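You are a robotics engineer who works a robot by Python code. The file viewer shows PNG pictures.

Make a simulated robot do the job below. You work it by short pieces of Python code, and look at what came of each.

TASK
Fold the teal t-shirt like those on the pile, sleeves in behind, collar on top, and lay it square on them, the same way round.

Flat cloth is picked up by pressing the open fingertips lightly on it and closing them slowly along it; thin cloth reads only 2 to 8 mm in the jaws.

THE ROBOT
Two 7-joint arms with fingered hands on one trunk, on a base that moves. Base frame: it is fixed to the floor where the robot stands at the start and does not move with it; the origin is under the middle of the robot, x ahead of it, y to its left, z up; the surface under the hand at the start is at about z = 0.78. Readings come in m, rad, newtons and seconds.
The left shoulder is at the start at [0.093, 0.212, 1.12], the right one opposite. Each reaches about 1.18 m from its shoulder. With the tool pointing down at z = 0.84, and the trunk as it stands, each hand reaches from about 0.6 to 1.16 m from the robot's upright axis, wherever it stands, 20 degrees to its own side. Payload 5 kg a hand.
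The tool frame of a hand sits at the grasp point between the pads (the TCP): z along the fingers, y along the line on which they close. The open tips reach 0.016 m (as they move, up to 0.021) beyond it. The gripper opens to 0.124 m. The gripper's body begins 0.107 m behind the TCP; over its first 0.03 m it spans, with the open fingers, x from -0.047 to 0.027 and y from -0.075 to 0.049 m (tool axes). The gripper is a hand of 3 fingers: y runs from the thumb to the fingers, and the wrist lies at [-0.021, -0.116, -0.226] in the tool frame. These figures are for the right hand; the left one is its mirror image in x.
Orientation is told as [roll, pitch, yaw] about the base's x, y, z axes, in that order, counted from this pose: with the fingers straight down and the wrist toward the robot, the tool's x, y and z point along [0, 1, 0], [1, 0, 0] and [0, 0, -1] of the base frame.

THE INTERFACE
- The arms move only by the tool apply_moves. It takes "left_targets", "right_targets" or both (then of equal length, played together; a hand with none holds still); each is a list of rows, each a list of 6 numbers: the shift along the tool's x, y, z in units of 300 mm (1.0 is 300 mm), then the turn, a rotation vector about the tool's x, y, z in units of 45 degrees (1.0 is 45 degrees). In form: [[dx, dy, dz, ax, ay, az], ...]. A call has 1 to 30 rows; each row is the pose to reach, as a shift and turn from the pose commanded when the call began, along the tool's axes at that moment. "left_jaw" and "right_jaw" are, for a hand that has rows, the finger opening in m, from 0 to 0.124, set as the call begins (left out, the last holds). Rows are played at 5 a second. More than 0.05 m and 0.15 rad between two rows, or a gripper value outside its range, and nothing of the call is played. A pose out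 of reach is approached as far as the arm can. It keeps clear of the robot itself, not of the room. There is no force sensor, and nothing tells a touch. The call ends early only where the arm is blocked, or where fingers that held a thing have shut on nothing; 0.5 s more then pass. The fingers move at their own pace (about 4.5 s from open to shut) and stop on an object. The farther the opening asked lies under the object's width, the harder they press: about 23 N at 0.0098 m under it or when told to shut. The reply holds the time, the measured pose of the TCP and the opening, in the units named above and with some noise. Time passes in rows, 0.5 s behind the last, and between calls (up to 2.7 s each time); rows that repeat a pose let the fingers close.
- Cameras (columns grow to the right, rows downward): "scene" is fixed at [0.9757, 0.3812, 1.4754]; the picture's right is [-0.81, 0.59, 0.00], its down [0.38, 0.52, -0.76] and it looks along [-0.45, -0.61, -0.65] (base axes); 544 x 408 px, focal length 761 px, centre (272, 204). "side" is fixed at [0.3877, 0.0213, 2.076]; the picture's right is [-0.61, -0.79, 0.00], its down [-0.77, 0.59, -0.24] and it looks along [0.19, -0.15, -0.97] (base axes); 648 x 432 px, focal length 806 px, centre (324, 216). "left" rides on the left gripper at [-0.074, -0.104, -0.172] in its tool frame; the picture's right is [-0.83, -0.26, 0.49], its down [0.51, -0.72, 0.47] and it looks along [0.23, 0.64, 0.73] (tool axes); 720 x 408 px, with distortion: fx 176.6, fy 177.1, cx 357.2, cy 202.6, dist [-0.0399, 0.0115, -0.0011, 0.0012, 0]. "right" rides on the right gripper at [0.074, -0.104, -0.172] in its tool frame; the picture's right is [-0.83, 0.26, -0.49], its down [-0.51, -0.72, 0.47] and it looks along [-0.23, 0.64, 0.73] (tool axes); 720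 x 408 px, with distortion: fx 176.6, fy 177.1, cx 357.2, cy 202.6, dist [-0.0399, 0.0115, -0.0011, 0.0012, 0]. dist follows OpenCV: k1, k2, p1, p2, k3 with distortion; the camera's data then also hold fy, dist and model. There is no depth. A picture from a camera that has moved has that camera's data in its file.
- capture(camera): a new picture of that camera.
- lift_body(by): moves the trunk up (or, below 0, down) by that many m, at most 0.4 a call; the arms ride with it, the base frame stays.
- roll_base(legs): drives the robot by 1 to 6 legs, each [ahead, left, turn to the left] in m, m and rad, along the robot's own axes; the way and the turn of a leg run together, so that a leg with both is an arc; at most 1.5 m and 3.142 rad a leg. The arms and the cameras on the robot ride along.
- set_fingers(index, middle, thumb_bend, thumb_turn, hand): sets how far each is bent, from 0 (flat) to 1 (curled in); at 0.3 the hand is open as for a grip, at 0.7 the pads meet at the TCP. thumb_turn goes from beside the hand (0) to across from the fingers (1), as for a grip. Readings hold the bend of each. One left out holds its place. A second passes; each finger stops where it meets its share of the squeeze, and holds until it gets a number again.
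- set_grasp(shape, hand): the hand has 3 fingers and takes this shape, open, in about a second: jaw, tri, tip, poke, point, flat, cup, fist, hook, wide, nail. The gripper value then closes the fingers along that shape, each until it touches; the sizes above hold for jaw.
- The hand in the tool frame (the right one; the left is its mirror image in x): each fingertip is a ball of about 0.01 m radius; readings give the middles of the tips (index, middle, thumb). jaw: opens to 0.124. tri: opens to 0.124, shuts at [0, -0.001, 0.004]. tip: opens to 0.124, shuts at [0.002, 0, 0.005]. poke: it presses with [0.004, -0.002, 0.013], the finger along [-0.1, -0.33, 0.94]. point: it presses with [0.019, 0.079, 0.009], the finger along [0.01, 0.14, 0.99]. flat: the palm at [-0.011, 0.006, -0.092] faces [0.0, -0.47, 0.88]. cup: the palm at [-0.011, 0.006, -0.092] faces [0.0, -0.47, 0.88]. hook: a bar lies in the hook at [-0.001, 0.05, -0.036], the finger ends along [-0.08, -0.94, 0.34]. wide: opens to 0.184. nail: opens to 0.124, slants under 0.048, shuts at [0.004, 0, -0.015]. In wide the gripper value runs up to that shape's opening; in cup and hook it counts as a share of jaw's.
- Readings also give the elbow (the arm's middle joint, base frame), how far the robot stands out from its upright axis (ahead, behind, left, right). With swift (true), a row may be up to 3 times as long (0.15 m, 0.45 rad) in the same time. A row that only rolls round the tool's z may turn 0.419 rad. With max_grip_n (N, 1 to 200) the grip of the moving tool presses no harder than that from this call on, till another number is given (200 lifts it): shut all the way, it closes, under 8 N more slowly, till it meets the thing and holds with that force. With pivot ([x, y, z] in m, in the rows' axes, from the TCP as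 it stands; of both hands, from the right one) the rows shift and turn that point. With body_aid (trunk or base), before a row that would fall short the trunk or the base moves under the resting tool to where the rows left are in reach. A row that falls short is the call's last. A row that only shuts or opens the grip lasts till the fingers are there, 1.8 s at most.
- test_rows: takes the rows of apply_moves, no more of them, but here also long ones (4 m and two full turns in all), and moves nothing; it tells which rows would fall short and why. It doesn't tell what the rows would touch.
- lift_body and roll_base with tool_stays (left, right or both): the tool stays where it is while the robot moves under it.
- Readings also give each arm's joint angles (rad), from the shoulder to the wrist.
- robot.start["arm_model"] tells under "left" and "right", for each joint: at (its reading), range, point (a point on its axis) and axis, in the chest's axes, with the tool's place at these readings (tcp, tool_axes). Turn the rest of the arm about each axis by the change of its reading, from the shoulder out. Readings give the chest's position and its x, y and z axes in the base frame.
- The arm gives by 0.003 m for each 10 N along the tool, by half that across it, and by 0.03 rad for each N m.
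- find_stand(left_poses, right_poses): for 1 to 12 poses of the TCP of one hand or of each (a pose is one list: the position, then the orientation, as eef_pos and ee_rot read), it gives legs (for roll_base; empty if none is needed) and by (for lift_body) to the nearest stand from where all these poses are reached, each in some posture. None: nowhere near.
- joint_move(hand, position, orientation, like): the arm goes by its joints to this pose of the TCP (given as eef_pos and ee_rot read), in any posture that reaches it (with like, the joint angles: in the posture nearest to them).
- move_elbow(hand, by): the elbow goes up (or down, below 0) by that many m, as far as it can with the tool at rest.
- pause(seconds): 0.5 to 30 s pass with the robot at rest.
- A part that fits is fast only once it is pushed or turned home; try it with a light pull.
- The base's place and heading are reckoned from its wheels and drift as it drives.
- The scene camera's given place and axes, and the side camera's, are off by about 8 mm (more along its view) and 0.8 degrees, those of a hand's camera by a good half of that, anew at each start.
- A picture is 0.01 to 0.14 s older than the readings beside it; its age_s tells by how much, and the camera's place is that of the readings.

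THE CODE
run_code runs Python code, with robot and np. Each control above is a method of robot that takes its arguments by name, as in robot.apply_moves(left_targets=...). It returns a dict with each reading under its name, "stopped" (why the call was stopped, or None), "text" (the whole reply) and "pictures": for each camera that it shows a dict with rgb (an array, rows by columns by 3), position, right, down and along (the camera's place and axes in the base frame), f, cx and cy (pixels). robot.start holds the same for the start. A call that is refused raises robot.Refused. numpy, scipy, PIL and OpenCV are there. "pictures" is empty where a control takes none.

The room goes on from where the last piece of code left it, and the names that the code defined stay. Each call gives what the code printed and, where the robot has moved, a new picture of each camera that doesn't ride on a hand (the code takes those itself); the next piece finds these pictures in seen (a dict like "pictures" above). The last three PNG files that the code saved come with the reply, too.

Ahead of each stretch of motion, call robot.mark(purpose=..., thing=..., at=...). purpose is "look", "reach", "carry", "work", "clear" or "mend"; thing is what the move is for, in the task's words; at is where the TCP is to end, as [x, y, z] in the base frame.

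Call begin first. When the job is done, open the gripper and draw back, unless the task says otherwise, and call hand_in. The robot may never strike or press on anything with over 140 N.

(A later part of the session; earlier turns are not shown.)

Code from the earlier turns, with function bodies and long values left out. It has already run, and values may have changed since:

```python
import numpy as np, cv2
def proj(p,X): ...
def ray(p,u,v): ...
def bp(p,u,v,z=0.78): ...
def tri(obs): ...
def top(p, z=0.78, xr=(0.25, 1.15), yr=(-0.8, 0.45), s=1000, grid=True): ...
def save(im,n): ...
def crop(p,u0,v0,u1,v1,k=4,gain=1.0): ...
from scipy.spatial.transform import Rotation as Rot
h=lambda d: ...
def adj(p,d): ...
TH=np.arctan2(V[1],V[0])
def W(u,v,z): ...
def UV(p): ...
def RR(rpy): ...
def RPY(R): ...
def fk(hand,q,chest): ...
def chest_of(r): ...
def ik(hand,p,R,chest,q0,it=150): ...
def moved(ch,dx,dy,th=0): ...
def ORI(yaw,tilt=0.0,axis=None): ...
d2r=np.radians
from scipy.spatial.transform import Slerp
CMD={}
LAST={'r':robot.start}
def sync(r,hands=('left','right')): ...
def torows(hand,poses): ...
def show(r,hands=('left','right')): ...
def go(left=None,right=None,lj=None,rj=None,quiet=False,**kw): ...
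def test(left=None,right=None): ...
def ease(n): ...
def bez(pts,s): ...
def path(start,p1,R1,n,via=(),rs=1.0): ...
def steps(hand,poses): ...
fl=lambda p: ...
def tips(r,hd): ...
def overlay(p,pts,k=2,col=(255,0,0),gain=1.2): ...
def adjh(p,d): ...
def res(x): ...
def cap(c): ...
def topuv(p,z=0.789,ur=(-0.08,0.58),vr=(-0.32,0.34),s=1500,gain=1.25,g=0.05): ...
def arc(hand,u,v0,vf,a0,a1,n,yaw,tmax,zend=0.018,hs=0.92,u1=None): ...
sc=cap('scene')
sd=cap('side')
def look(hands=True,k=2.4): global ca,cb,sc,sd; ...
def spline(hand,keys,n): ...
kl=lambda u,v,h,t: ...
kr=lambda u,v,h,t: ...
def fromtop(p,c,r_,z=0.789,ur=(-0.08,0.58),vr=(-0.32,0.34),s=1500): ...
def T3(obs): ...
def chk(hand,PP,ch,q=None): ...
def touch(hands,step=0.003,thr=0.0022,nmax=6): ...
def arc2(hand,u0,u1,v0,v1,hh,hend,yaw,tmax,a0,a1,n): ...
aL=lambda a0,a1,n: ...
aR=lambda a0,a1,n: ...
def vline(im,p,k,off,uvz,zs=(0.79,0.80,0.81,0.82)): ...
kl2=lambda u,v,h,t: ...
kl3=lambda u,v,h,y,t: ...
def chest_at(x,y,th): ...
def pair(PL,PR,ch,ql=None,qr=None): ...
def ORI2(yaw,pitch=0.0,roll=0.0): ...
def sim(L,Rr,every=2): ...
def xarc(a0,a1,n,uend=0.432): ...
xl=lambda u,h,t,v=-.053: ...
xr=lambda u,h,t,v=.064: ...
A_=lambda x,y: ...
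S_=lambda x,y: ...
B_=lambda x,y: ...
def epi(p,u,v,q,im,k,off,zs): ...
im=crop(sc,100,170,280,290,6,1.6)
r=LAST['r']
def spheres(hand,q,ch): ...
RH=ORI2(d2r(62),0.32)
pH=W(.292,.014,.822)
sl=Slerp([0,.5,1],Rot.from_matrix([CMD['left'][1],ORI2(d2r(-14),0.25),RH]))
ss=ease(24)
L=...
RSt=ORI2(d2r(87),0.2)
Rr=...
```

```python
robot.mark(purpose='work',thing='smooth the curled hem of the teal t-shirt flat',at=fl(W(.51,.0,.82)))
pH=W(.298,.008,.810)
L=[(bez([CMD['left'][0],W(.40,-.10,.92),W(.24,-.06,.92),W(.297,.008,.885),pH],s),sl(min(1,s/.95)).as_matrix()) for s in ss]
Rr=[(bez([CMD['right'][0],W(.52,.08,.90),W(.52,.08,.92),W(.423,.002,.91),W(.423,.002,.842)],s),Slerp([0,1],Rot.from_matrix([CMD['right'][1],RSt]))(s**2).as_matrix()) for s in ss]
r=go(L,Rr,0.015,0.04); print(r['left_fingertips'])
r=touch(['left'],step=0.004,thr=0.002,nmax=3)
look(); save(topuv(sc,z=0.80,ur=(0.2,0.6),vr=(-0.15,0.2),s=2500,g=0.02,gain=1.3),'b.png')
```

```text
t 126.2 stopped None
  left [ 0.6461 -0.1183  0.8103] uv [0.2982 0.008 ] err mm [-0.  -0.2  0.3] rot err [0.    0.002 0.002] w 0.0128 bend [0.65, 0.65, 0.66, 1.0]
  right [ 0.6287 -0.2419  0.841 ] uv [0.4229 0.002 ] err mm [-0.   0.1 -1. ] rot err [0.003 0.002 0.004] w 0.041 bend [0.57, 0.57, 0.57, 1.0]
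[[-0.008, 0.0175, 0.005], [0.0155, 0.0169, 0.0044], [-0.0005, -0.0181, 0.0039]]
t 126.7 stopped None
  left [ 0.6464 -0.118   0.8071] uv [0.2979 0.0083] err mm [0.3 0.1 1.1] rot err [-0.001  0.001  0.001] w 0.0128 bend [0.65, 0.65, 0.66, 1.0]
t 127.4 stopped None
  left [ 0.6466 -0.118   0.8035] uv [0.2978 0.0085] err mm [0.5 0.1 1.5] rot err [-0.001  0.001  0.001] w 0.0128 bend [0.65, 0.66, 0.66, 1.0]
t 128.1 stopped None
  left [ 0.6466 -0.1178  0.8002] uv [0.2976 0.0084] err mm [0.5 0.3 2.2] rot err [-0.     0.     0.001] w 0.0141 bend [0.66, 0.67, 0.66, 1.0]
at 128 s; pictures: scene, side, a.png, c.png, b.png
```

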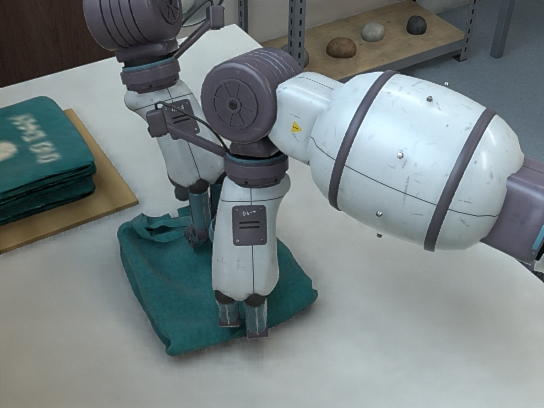

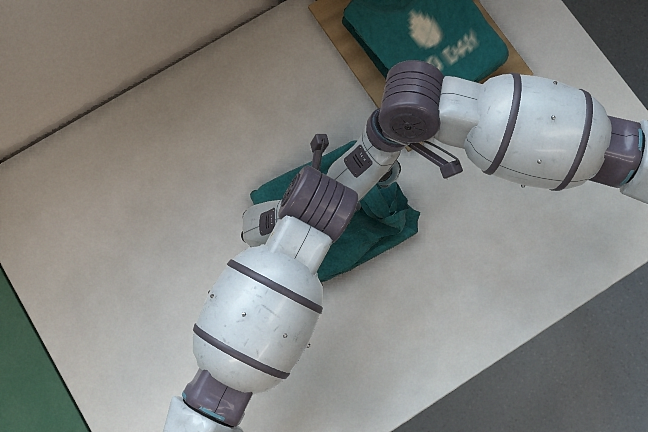

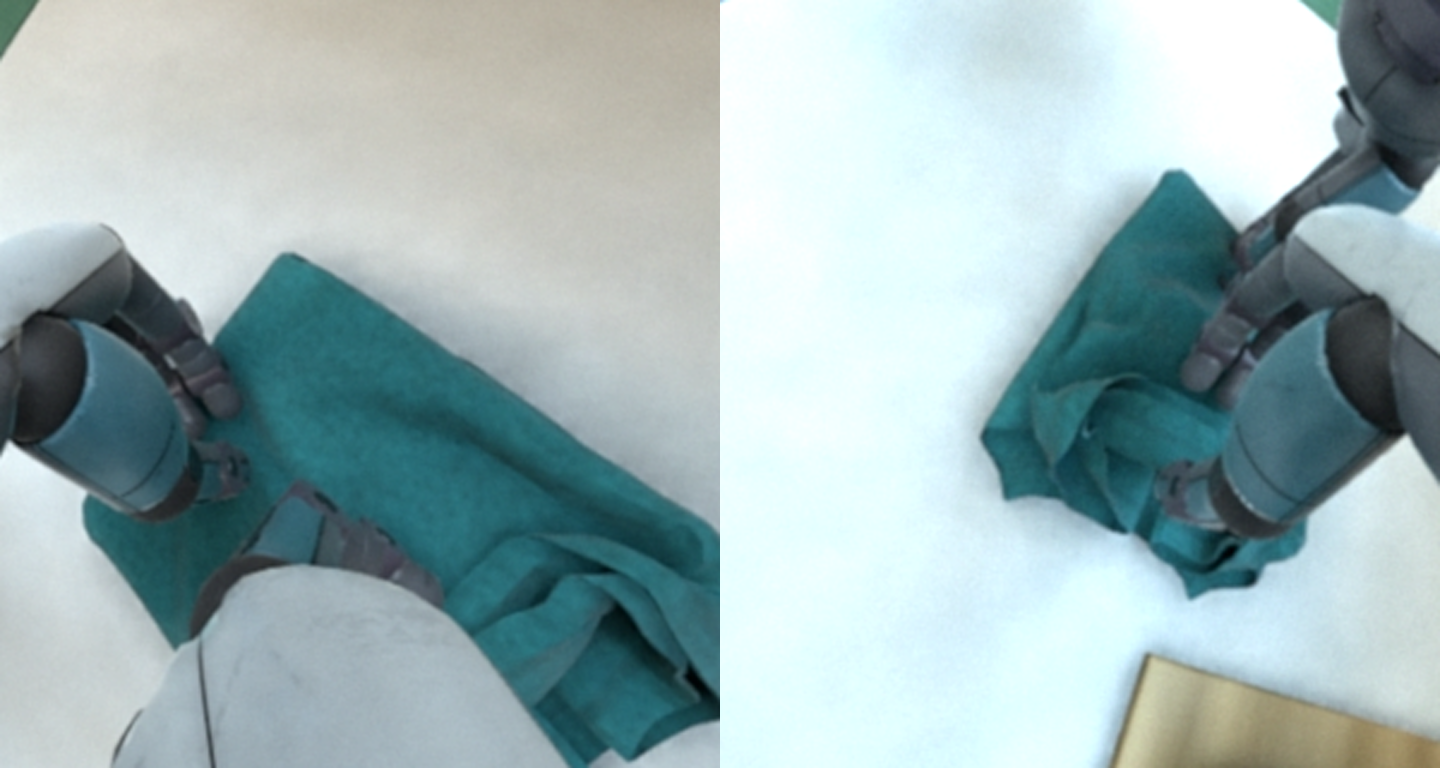

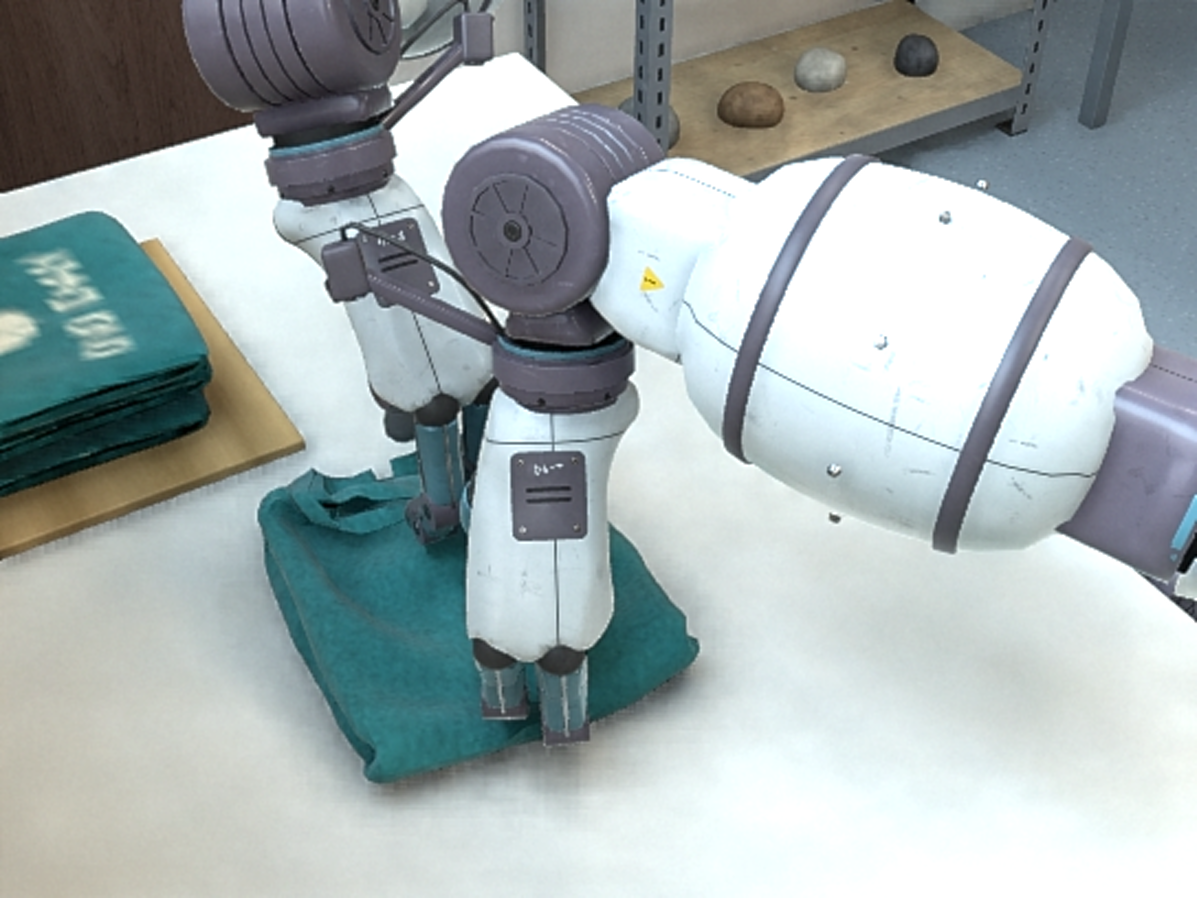

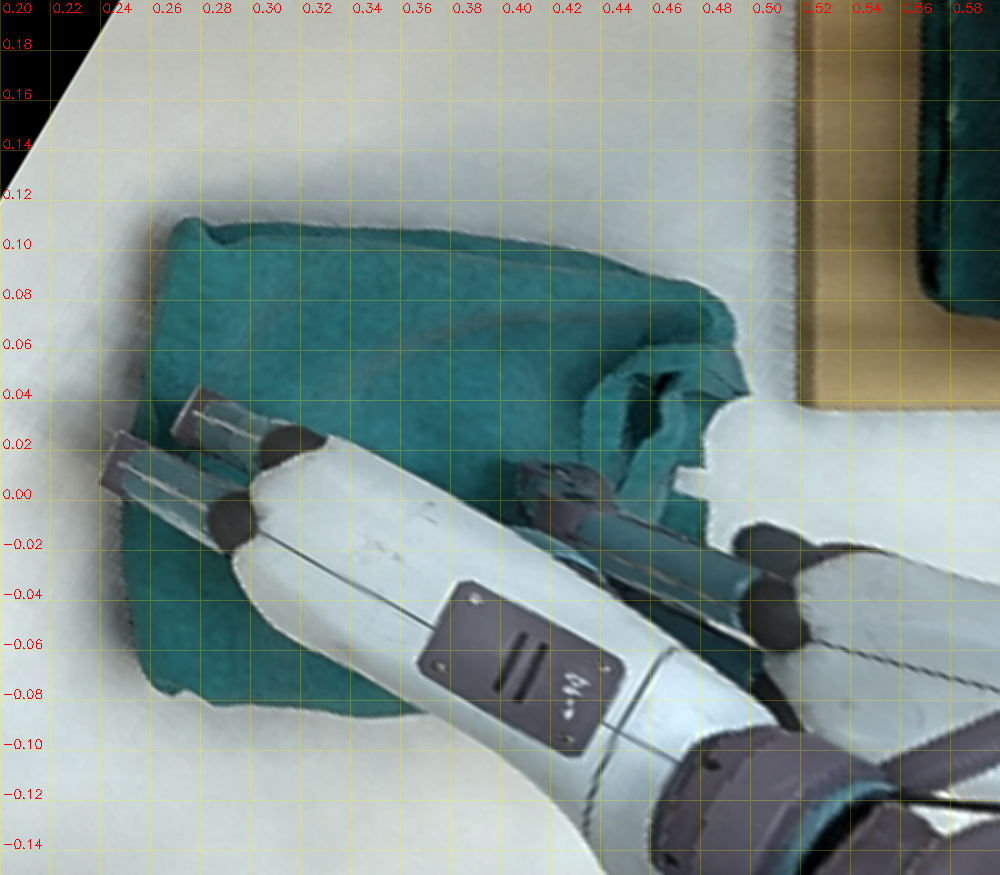

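```python
keys=[(.420,.002,.826,.2),(.440,.001,.823,.26),(.466,0,.822,.32),(.492,-.002,.820,.35),(.512,-.003,.822,.35),(.526,-.003,.845,.3)]
Rr=spline('right',[(W(u,v,z),ORI2(d2r(87),t)) for u,v,z,t in keys],15)
r=go(None,Rr)
look(); save(topuv(sc,z=0.80,ur=(0.2,0.6),vr=(-0.15,0.2),s=2500,g=0.02,gain=1.3),'b.png')
save(np.hstack([crop(ca,330,150,630,400,2.6,1.5),crop(cb,230,80,450,330,2.6,1.5)]),'a.png')
```

```text
t 131.6 stopped None
  right [ 0.6143 -0.3445  0.8449] uv [ 0.5263 -0.003 ] err mm [ 0.  -0.3 -0.1] rot err [-0.004  0.001  0.008] w 0.0413 bend [0.57, 0.57, 0.56, 1.0]
at 132 s; pictures: scene, side, c.png, b.png, a.png
```

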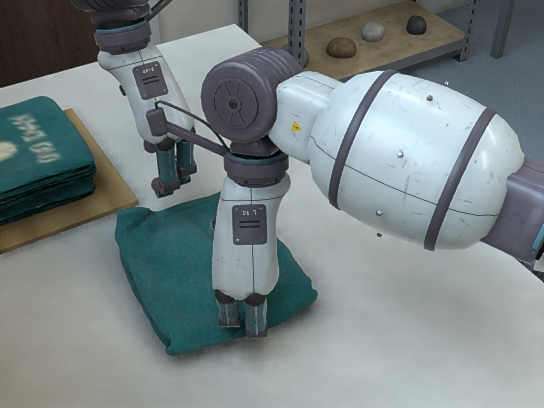

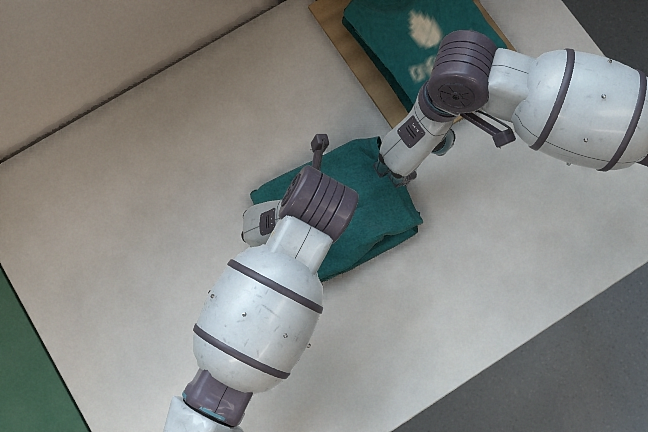

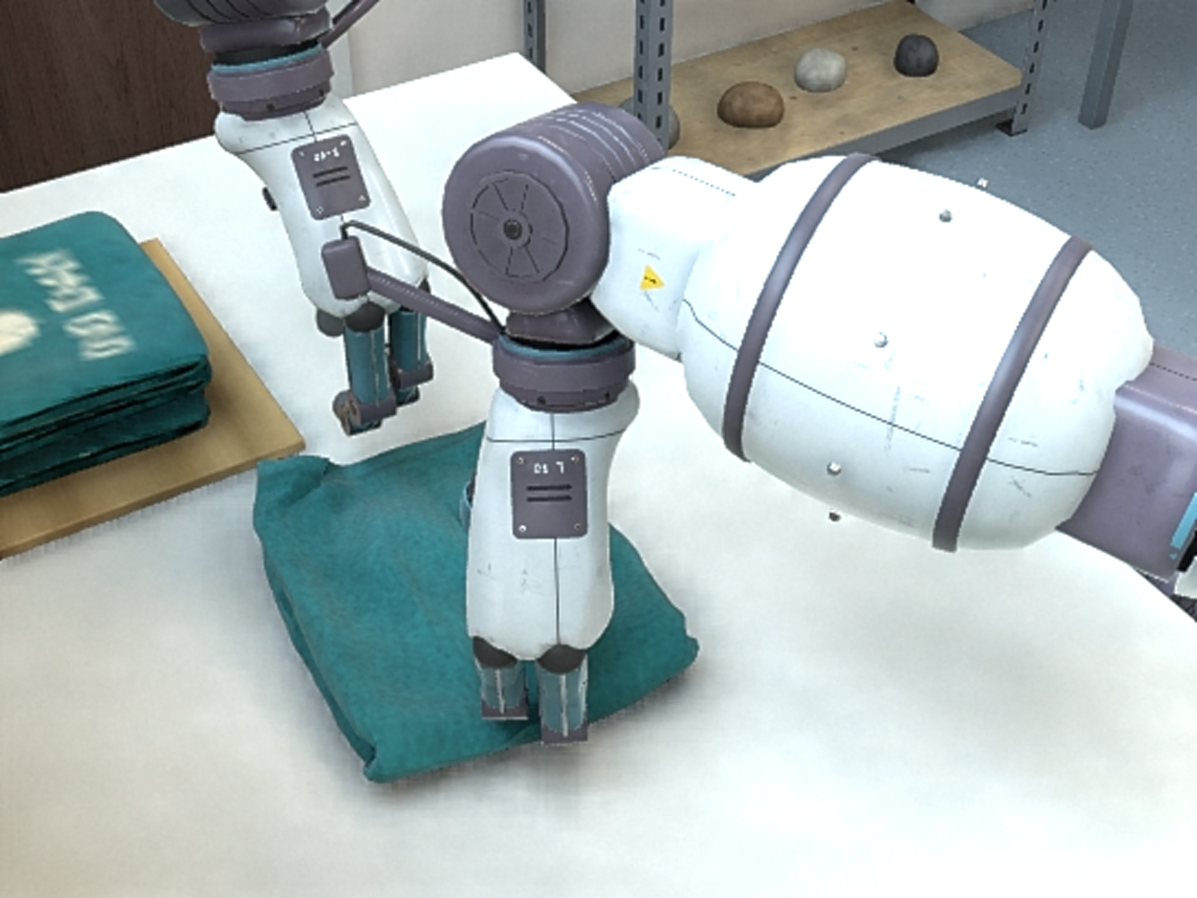

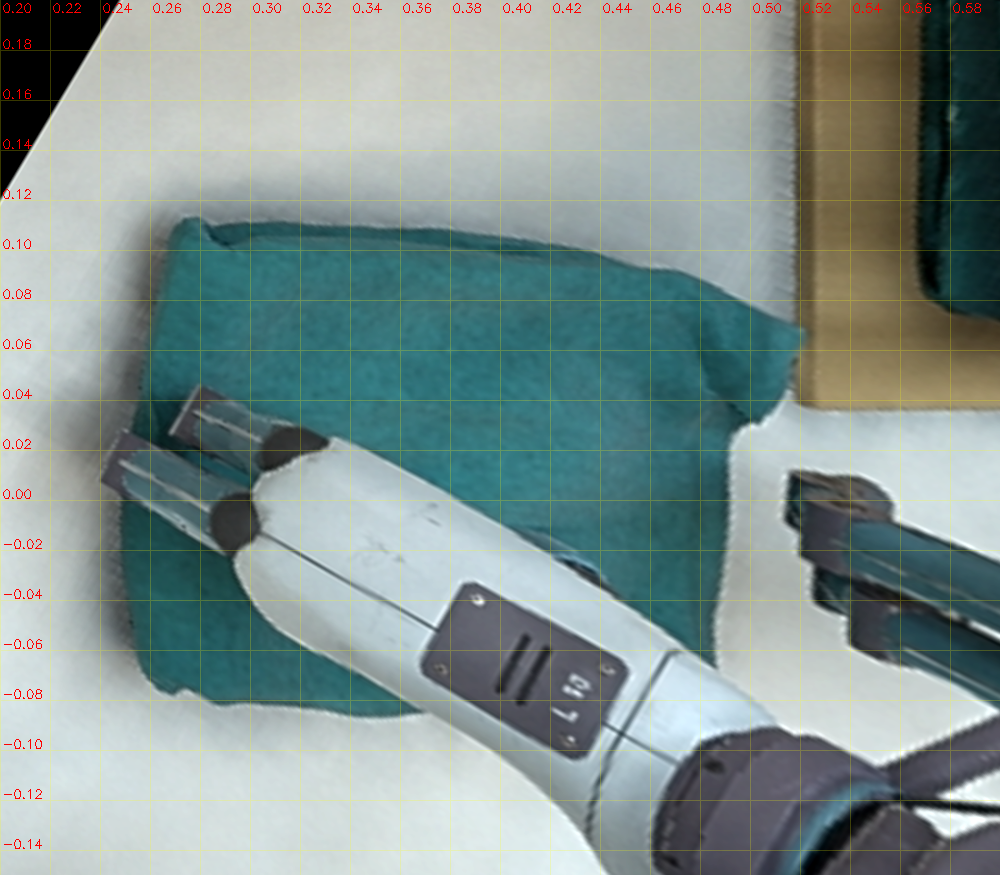

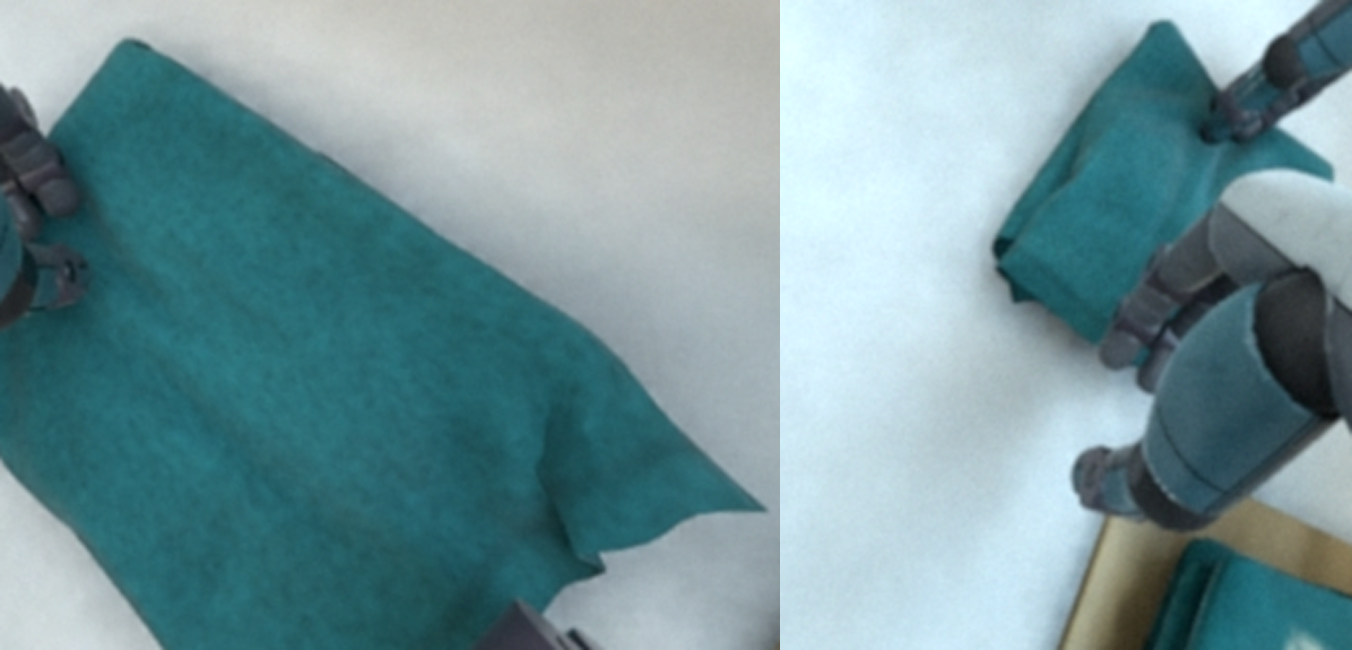

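```python
save(np.hstack([topuv(sd,z=0.795,ur=(0.22,0.54),vr=(-0.13,0.15),s=2200,g=0.02,gain=1.4),topuv(ca,z=0.795,ur=(0.22,0.54),vr=(-0.13,0.15),s=2200,g=0.02,gain=1.4)]),'a.png')
BA=d2r(-5); a_=np.array([np.cos(BA),np.sin(BA)]); b_=np.array([-np.sin(BA),np.cos(BA)]); F0=np.array([.262,.018])
def WB(s,l,z): uv=F0+s*a_+l*b_; return W(uv[0],uv[1],z)
GL=ORI2(d2r(85-13),0.08,0.13); GR=ORI2(d2r(85+13),0.08,-0.13)
L=path(CMD['left'],WB(.018,-.060,.803),GL,20,via=[W(.29,0.0,.88),WB(.018,-.075,.90),WB(.018,-.062,.87)])
L=L[:0]+[(bez([CMD['left'][0],W(.295,0.005,.88),WB(.018,-.075,.89),WB(.018,-.062,.86),WB(.018,-.060,.803)],s),Slerp([0,1],Rot.from_matrix([CMD['left'][1],GL]))(min(1,s*1.5)).as_matrix()) for s in ease(18)]
Rr=[(bez([CMD['right'][0],W(.50,.04,.90),W(.42,.13,.90),WB(.018,.075,.90),WB(.018,.060,.811)],s),Slerp([0,1],Rot.from_matrix([CMD['right'][1],GR]))(min(1,s*1.5)).as_matrix()) for s in ease(18)]
print(steps('left',L),steps('right',Rr)); sim(L,Rr,2); test(L,Rr)
```

```text
(np.float64(0.0123), 0.034) (np.float64(0.024), 0.032)
0 gap 0.079 (6, 8) mg 0.19 0.62 e 0.0 0.0 elb [0.41 0.26 1.05] [ 0.25 -0.61  1.09] low 0.966 wall 0.302
2 gap 0.068 (6, 8) mg 0.25 0.6 e 0.0 0.0 elb [0.43 0.27 1.11] [ 0.27 -0.6   1.1 ] low 0.988 wall 0.279
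4 gap 0.06 (6, 8) mg 0.28 0.58 e 0.0 0.0 elb [0.45 0.27 1.16] [ 0.3  -0.57  1.11] low 1.007 wall 0.247
6 gap 0.059 (6, 7) mg 0.29 0.57 e 0.0 0.0 elb [0.45 0.27 1.19] [ 0.33 -0.54  1.11] low 1.018 wall 0.214
8 gap 0.071 (6, 7) mg 0.28 0.56 e 0.0 0.0 elb [0.45 0.27 1.21] [ 0.36 -0.51  1.12] low 1.017 wall 0.187
10 gap 0.07 (6, 6) mg 0.25 0.56 e 0.0 0.0 elb [0.45 0.26 1.21] [ 0.38 -0.47  1.11] low 1.006 wall 0.17
12 gap 0.045 (6, 2) mg 0.25 0.6 e 0.0 0.0 elb [0.45 0.26 1.2 ] [ 0.39 -0.45  1.11] low 0.99 wall 0.17
14 gap 0.028 (6, 2) mg 0.25 0.63 e 0.0 0.0 elb [0.45 0.26 1.18] [ 0.39 -0.44  1.09] low 0.971 wall 0.176
16 gap 0.019 (6, 2) mg 0.24 0.66 e 0.0 0.0 elb [0.45 0.26 1.16] [ 0.39 -0.43  1.08] low 0.953 wall 0.183
17 gap 0.017 (6, 2) mg 0.24 0.67 e 0.0 0.0 elb [0.45 0.26 1.15] [ 0.39 -0.43  1.08] low 0.946 wall 0.185
every row is in reach
left fingertips at the last pose, as now bent (base frame): [[0.613, -0.079, 0.798], [0.59, -0.069, 0.795], [0.59, -0.107, 0.801]]
right fingertips at the last pose, as now bent (base frame): [[0.704, -0.082, 0.804], [0.729, -0.082, 0.801], [0.717, -0.142, 0.81]]
at 132 s; pictures: scene, side, a.png
```

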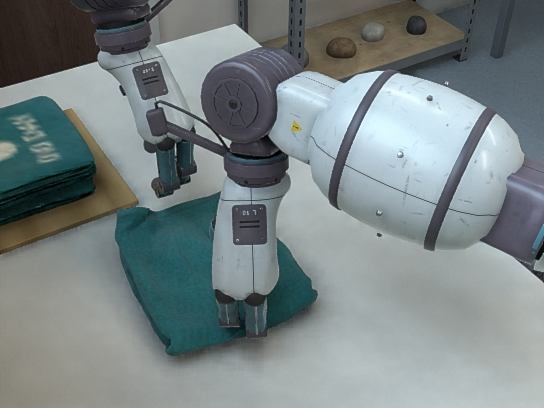

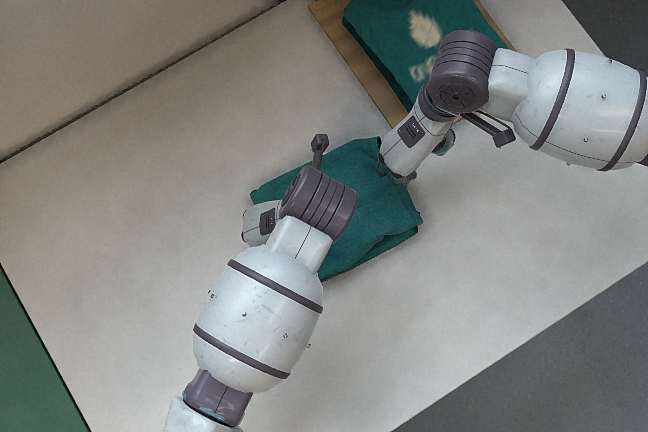

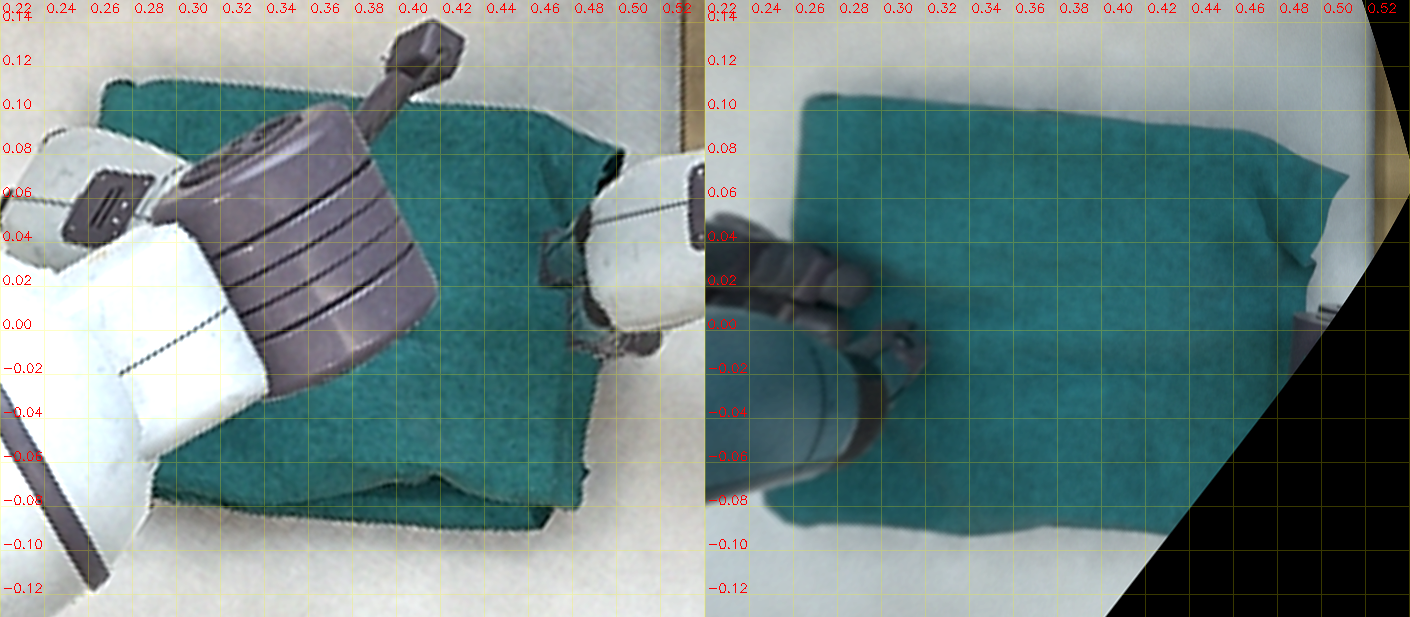

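```python
F0=np.array([.258,.018])
def duo(c,yaw,pitch,half=.064,splay=13,roll=.13,dz=.009):
    """two hands on the fold: c = middle (base frame), yaw in degrees of the shirt frame"""
    ang=TH+d2r(yaw); lat=np.array([-np.sin(ang),np.cos(ang),0])
    Rp=Rot.from_rotvec(lat*pitch).as_matrix()
    return (np.asarray(c)+lat*half-[0,0,dz/2],Rp@ORI2(d2r(yaw-splay),0,roll)),(np.asarray(c)-lat*half+[0,0,dz/2],Rp@ORI2(d2r(yaw+splay),0,-roll))
seq=[duo(WB(.038,0,.80),85,.08),duo(WB(.05,0,.87),85,.2),duo(WB(.09,0,.96),85,.25),duo(WB(.12,0,1.04),80,.2),duo(WB(.12,0,1.10),55,.1),duo(WB(.11,0,1.12),25,0),duo(WB(.10,0,1.12),0,-.1)]
ql,qr=LAST['r']['left_joint angles'],LAST['r']['right_joint angles']; ch=chest_of(LAST['r'])
for a,b in seq: ql,qr=pair(a,b,ch,ql,qr)
print('at the pile'); 
for base in ((-0.06,-0.42,0),(-0.04,-0.42,0)):
    Cn=ch; B0=np.array(LAST['r']['robot x, y, heading']); c2=chest_at(*base); q1,q2=ql,qr
    for v,z,t in ((.1,1.12,-.1),(.32,1.11,-.3),(.25,1.0,-.35),(.09,.87,-.45)):
        q1,q2=pair(*duo(W(.665,v,z),0,t),c2,q1,q2)
```

```text
L [ 1.78  0.22 -1.75  1.68  0.93 -1.83  2.72] 0.0 mg 0.18 [0.44 0.25 1.12] | R [ 1.58  0.48 -1.18  1.11  1.7  -1.38 -1.07] 0.0 mg 0.63 [ 0.38 -0.43  1.06] gap 0.014 (6, 2)
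  L [ 1.89  0.27 -1.72  1.77  1.07 -1.77  2.75] 0.0 mg 0.24 [0.45 0.28 1.17] | R [ 1.74  0.51 -1.33  1.17  1.76 -1.43 -0.95] 0.0 mg 0.58 [ 0.4  -0.44  1.13] gap 0.017 (6, 2)
  L [ 2.11  0.21 -1.77  1.78  1.31 -1.69  2.81] 0.0 mg 0.19 [0.46 0.25 1.28] | R [ 1.9   0.58 -1.42  1.24  1.86 -1.5  -0.9 ] 0.0 mg 0.51 [ 0.4  -0.47  1.19] gap 0.013 (6, 2)
  L [ 2.33  0.14 -1.84  1.75  1.48 -1.64  2.73] 0.0 mg 0.28 [0.44 0.21 1.38] | R [ 1.97  0.67 -1.39  1.3   1.93 -1.53 -0.83] 0.0 mg 0.48 [ 0.38 -0.51  1.23] gap 0.018 (6, 2)
  L [ 2.39  0.25 -1.78  1.84  1.35 -1.59  2.28] 0.0 mg 0.41 [0.43 0.27 1.4 ] | R [ 1.97  0.84 -1.29  1.5   1.86 -1.36 -0.4 ] 0.0 mg 0.65 [ 0.33 -0.58  1.23] gap 0.036 (6, 6)
  L [ 2.26  0.42 -1.63  1.91  1.12 -1.45  1.69] 0.0 mg 0.55 [0.42 0.35 1.35] | R [ 1.96  1.02 -1.27  1.81  1.56 -1.16  0.26] 0.0 mg 0.71 [ 0.26 -0.63  1.24] gap 0.036 (6, 6)
  L [ 2.08  0.53 -1.46  1.9   1.04 -1.25  1.16] 0.0 mg 0.61 [0.41 0.4  1.27] | R [ 1.98  1.08 -1.31  2.06  1.15 -1.21  0.93] 0.0 mg 0.45 [ 0.24 -0.65  1.24] gap 0.036 (6, 6)
at the pile
  L [ 2.04  0.66 -1.41  1.87  1.08 -1.2   1.  ] 0.0 mg 0.64 [0.41 0.06 1.25] | R [ 2.    0.9  -1.33  1.98  1.08 -1.26  1.01] 0.0 mg 0.53 [ 0.34 -0.98  1.24] gap 0.036 (6, 6)
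  L [ 1.93  0.41 -1.31  1.29  0.94 -0.93  0.66] 0.0 mg 0.81 [ 0.46 -0.05  1.21] | R [ 1.92  0.67 -1.28  1.44  0.93 -0.97  0.72] 0.0 mg 1.03 [ 0.41 -0.9   1.21] gap 0.036 (6, 6)
  L [ 1.76  0.53 -1.34  1.56  0.66 -0.89  0.9 ] 0.0 mg 0.93 [0.43 0.   1.14] | R [ 1.75  0.78 -1.32  1.69  0.65 -0.92  0.97] 0.0 mg 0.82 [ 0.36 -0.95  1.15] gap 0.036 (6, 6)
  L [ 1.43  0.69 -1.35  1.96  0.13 -0.96  1.2 ] 0.0 mg 0.55 [0.34 0.07 1.03] | R [ 1.4   0.92 -1.31  2.07  0.11 -0.99  1.3 ] 0.0 mg 0.44 [ 0.27 -0.99  1.07] gap 0.036 (6, 6)
  L [ 2.04  0.68 -1.41  1.93  1.08 -1.21  1.03] 0.0 mg 0.58 [0.43 0.06 1.26] | R [ 2.    0.92 -1.33  2.03  1.08 -1.27  1.04] 0.0 mg 0.48 [ 0.35 -0.99  1.24] gap 0.036 (6, 6)
  L [ 1.93  0.44 -1.32  1.37  0.92 -0.95  0.71] 0.0 mg 0.84 [ 0.48 -0.04  1.21] | R [ 1.92  0.7  -1.29  1.51  0.91 -0.99  0.76] 0.0 mg 1.0 [ 0.42 -0.92  1.21] gap 0.036 (6, 6)
  L [ 1.75  0.55 -1.35  1.63  0.64 -0.92  0.93] 0.0 mg 0.89 [0.44 0.01 1.14] | R [ 1.74  0.81 -1.33  1.76  0.64 -0.94  1.  ] 0.0 mg 0.76 [ 0.37 -0.96  1.15] gap 0.036 (6, 6)
  L [ 1.41  0.71 -1.35  2.01  0.11 -0.99  1.21] 0.0 mg 0.5 [0.35 0.07 1.03] | R [ 1.37  0.94 -1.31  2.12  0.09 -1.01  1.32] 0.0 mg 0.39 [ 0.28 -1.    1.06] gap 0.036 (6, 6)
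at 132 s; pictures: none, as the robot has not moved
```

```python
robot.mark(purpose='reach',thing='the fold of the folded teal t-shirt',at=fl(WB(.018,0,.80)))
GL=ORI2(d2r(85-12),0.08,0.13); GR=ORI2(d2r(85+12),0.08,-0.13)
pL,pR=WB(.019,-.063,.803),WB(.019,.059,.812)
L=[(bez([CMD['left'][0],W(.295,0.005,.89),WB(.019,-.078,.89),WB(.019,-.065,.87),pL],s),Slerp([0,1],Rot.from_matrix([CMD['left'][1],GL]))(min(1,s*1.5)).as_matrix()) for s in ease(18)]
Rr=[(bez([CMD['right'][0],W(.50,.04,.90),W(.42,.13,.90),WB(.019,.07,.91),pR],s),Slerp([0,1],Rot.from_matrix([CMD['right'][1],GR]))(min(1,s*1.5)).as_matrix()) for s in ease(18)]
r=go(L,Rr,0.05,0.05); print(r['left_fingertips'],r['right_fingertips'])
look(); save(topuv(sc,z=0.795,ur=(0.2,0.6),vr=(-0.15,0.2),s=2500,g=0.02,gain=1.3),'b.png')
```

```text
t 135.8 stopped None
  left [ 0.5946 -0.0864  0.804 ] uv [ 0.2711 -0.0462] err mm [0.2 0.3 1. ] rot err [ 0.003  0.002 -0.   ] w 0.049 bend [0.54, 0.54, 0.54, 1.0]
  right [ 0.7147 -0.1084  0.8109] uv [0.282  0.0754] err mm [ 0.3  0.  -1.1] rot err [-0.003 -0.004 -0.   ] w 0.049 bend [0.54, 0.54, 0.55, 1.0]
[[-0.0084, 0.0347, 0.0045], [0.0159, 0.0356, 0.005], [0.0004, -0.0356, 0.0044]] [[0.0086, 0.0344, 0.0058], [-0.0159, 0.035, 0.0051], [-0.0002, -0.0362, 0.0032]]
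at 136 s; pictures: scene, side, a.png, c.png, b.png
```

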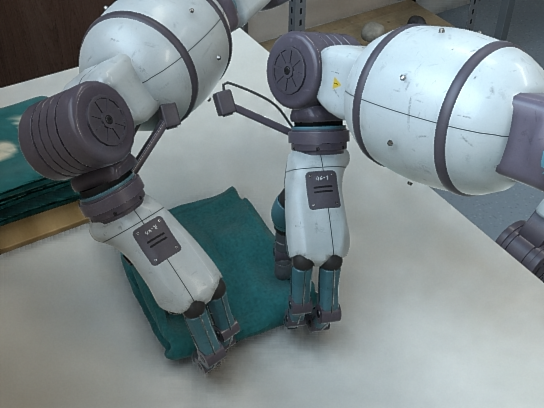

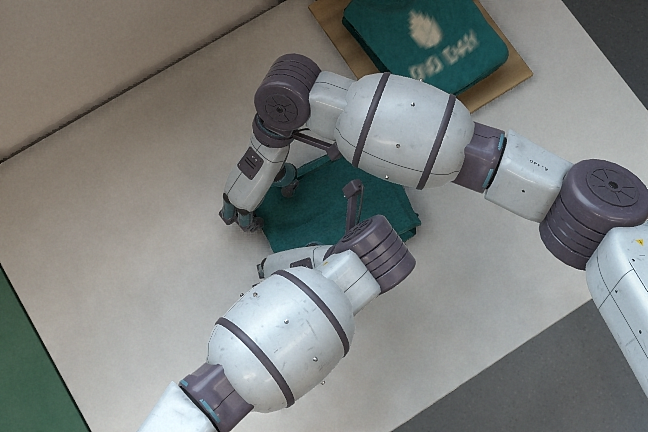

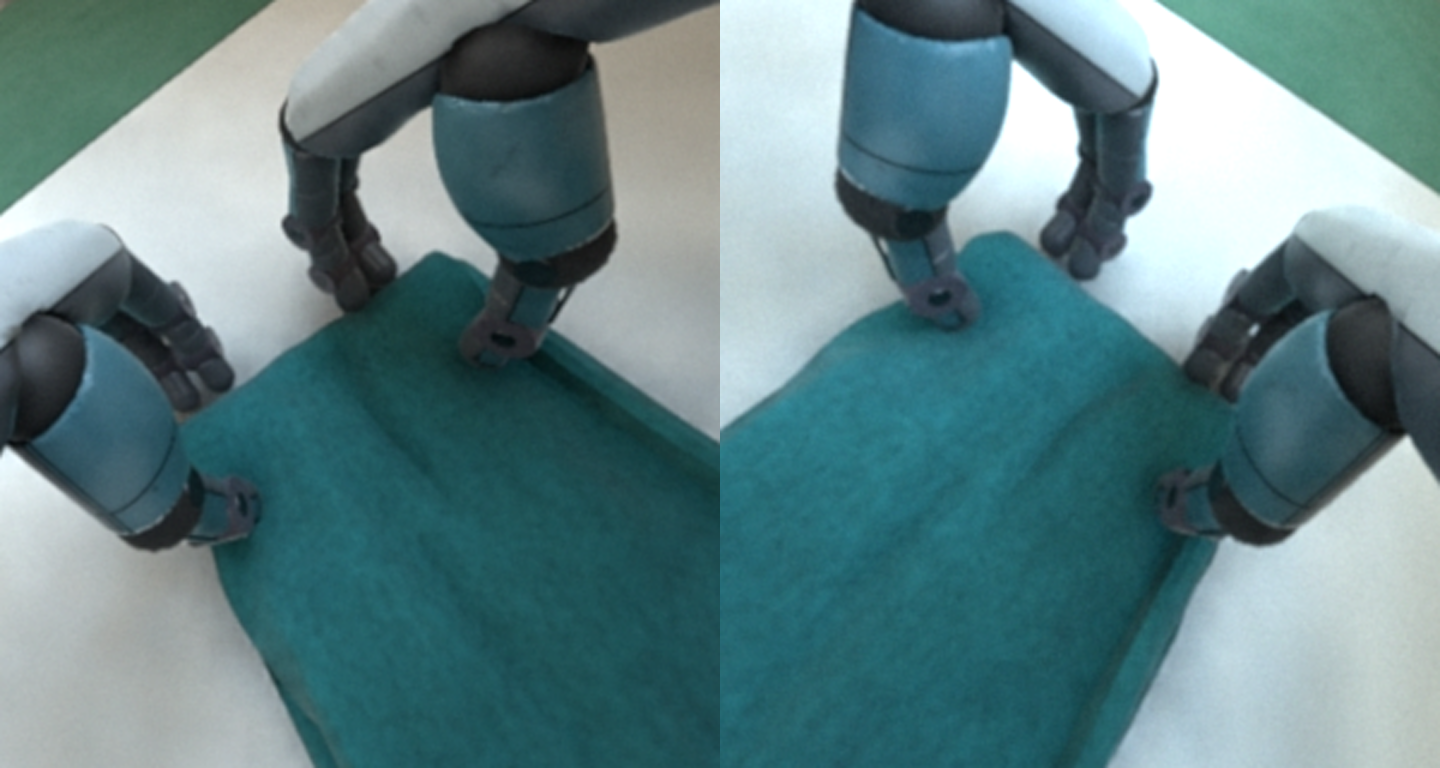

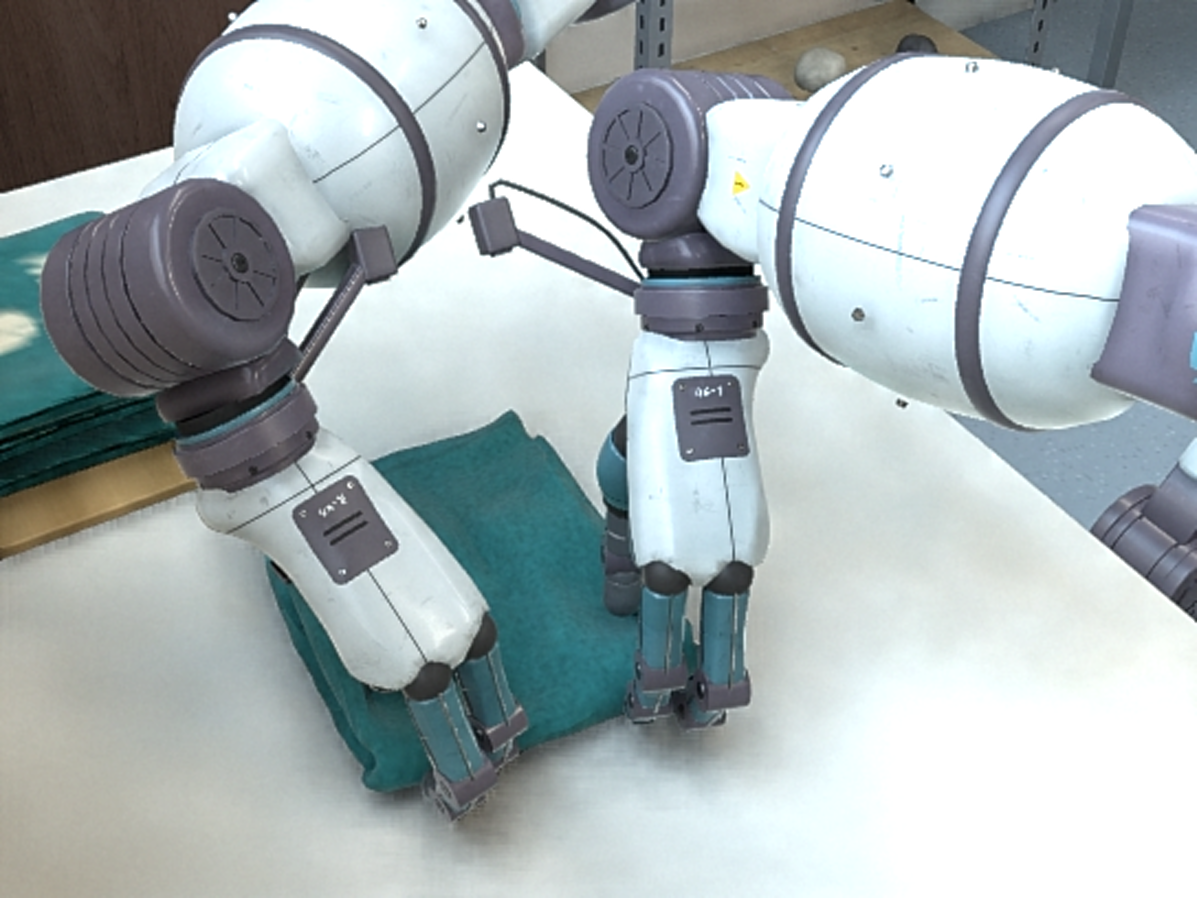

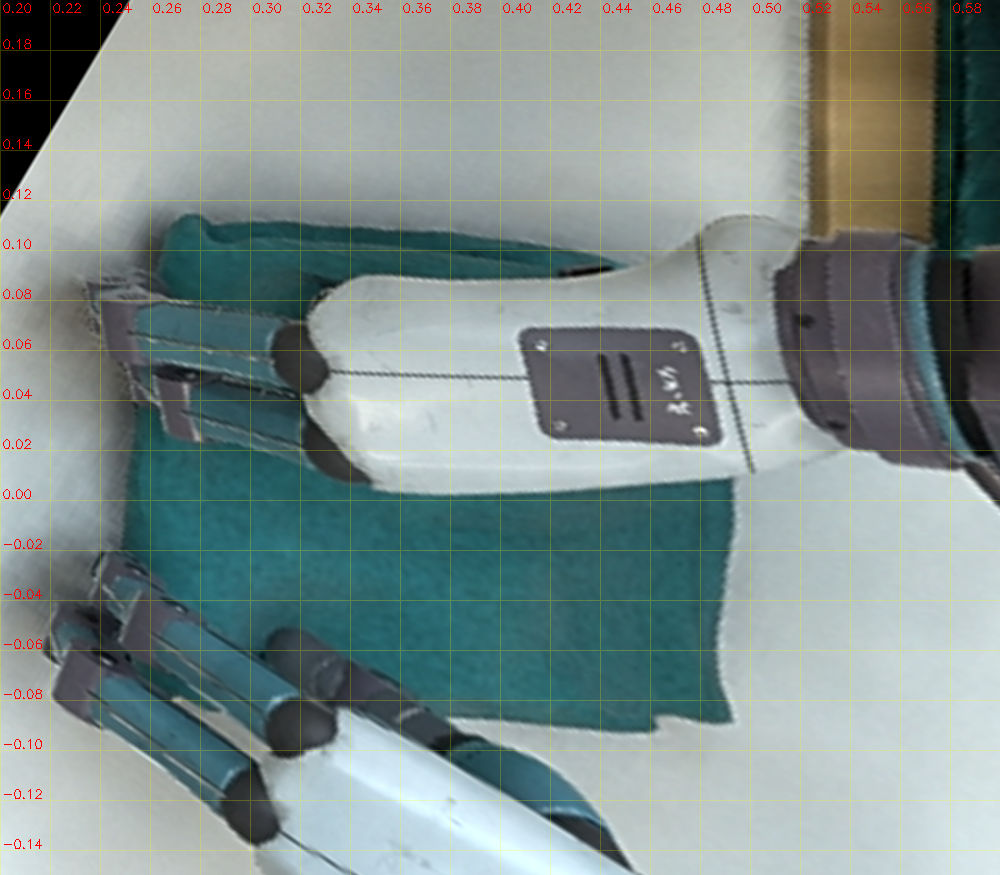

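```python
r=go([(WB(.019,-.063,z),GL) for z in(.799,.7955)],[(WB(.018,.059,z),GR) for z in (.808,.8045)])
r=touch(['left','right'],step=0.003,thr=0.0028,nmax=3)
pL,pR=CMD['left'][0].copy(),CMD['right'][0].copy()
def flat(v): v=np.array(v); v[2]=0; return v/np.linalg.norm(v)
L=[(pL-flat(GL[:,1])*0.018*min(1,(i+1)/8)-[0,0,.0005*min(1,i/6)],GL) for i in range(11)]
Rr=[(pR-flat(GR[:,1])*0.018*min(1,(i+1)/8)-[0,0,.0005*min(1,i/6)],GR) for i in range(11)]
r=go(L,Rr,0.0,0.0); print(r['left_fingertips'],r['right_fingertips'])
look(); save(crop(sc,120,240,380,408,5,1.6),'b.png'); save(np.hstack([crop(ca,300,130,520,330,3.2,1.8),crop(cb,200,130,420,330,3.2,1.6)]),'a.png')
```

```text
t 136.6 stopped None
  left [ 0.5939 -0.0866  0.7978] uv [ 0.2714 -0.0469] err mm [-0.5  0.1  2.3] rot err [0.002 0.001 0.001] w 0.0486 bend [0.54, 0.54, 0.54, 1.0]
  right [ 0.7149 -0.1066  0.8065] uv [0.2802 0.0754] err mm [0.3 0.8 2. ] rot err [-0.    -0.006 -0.   ] w 0.0496 bend [0.54, 0.55, 0.55, 1.0]
t 137.3 stopped None
  left [ 0.594  -0.0862  0.7971] uv [ 0.271  -0.0468] err mm [-0.4  0.5  4.6] rot err [0.003 0.    0.001] w 0.0493 bend [0.54, 0.55, 0.54, 1.0]
  right [ 0.7146 -0.1066  0.8063] uv [0.2803 0.0751] err mm [-0.   0.8  4.8] rot err [ 0.001 -0.01   0.   ] w 0.0483 bend [0.54, 0.55, 0.56, 1.0]
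t 140.0 stopped None
  left [ 0.587  -0.1036  0.7972] uv [ 0.289  -0.0522] err mm [-0.4 -0.3  5.2] rot err [-0.005 -0.001 -0.001] w 0.0045 bend [0.7, 0.7, 0.65, 1.0]
  right [ 0.7148 -0.1239  0.8064] uv [0.2975 0.0769] err mm [-0.5  1.5  5.4] rot err [-0.003 -0.004  0.003] w 0.0058 bend [0.7, 0.7, 0.66, 1.0]
[[-0.009, 0.0103, 0.0055], [0.0155, 0.0075, 0.0049], [-0.0008, -0.0178, 0.0042]] [[0.0082, 0.0097, 0.0053], [-0.0153, 0.0097, 0.0043], [0.0012, -0.0184, 0.0045]]
at 140 s; pictures: scene, side, c.png, b.png, a.png
```

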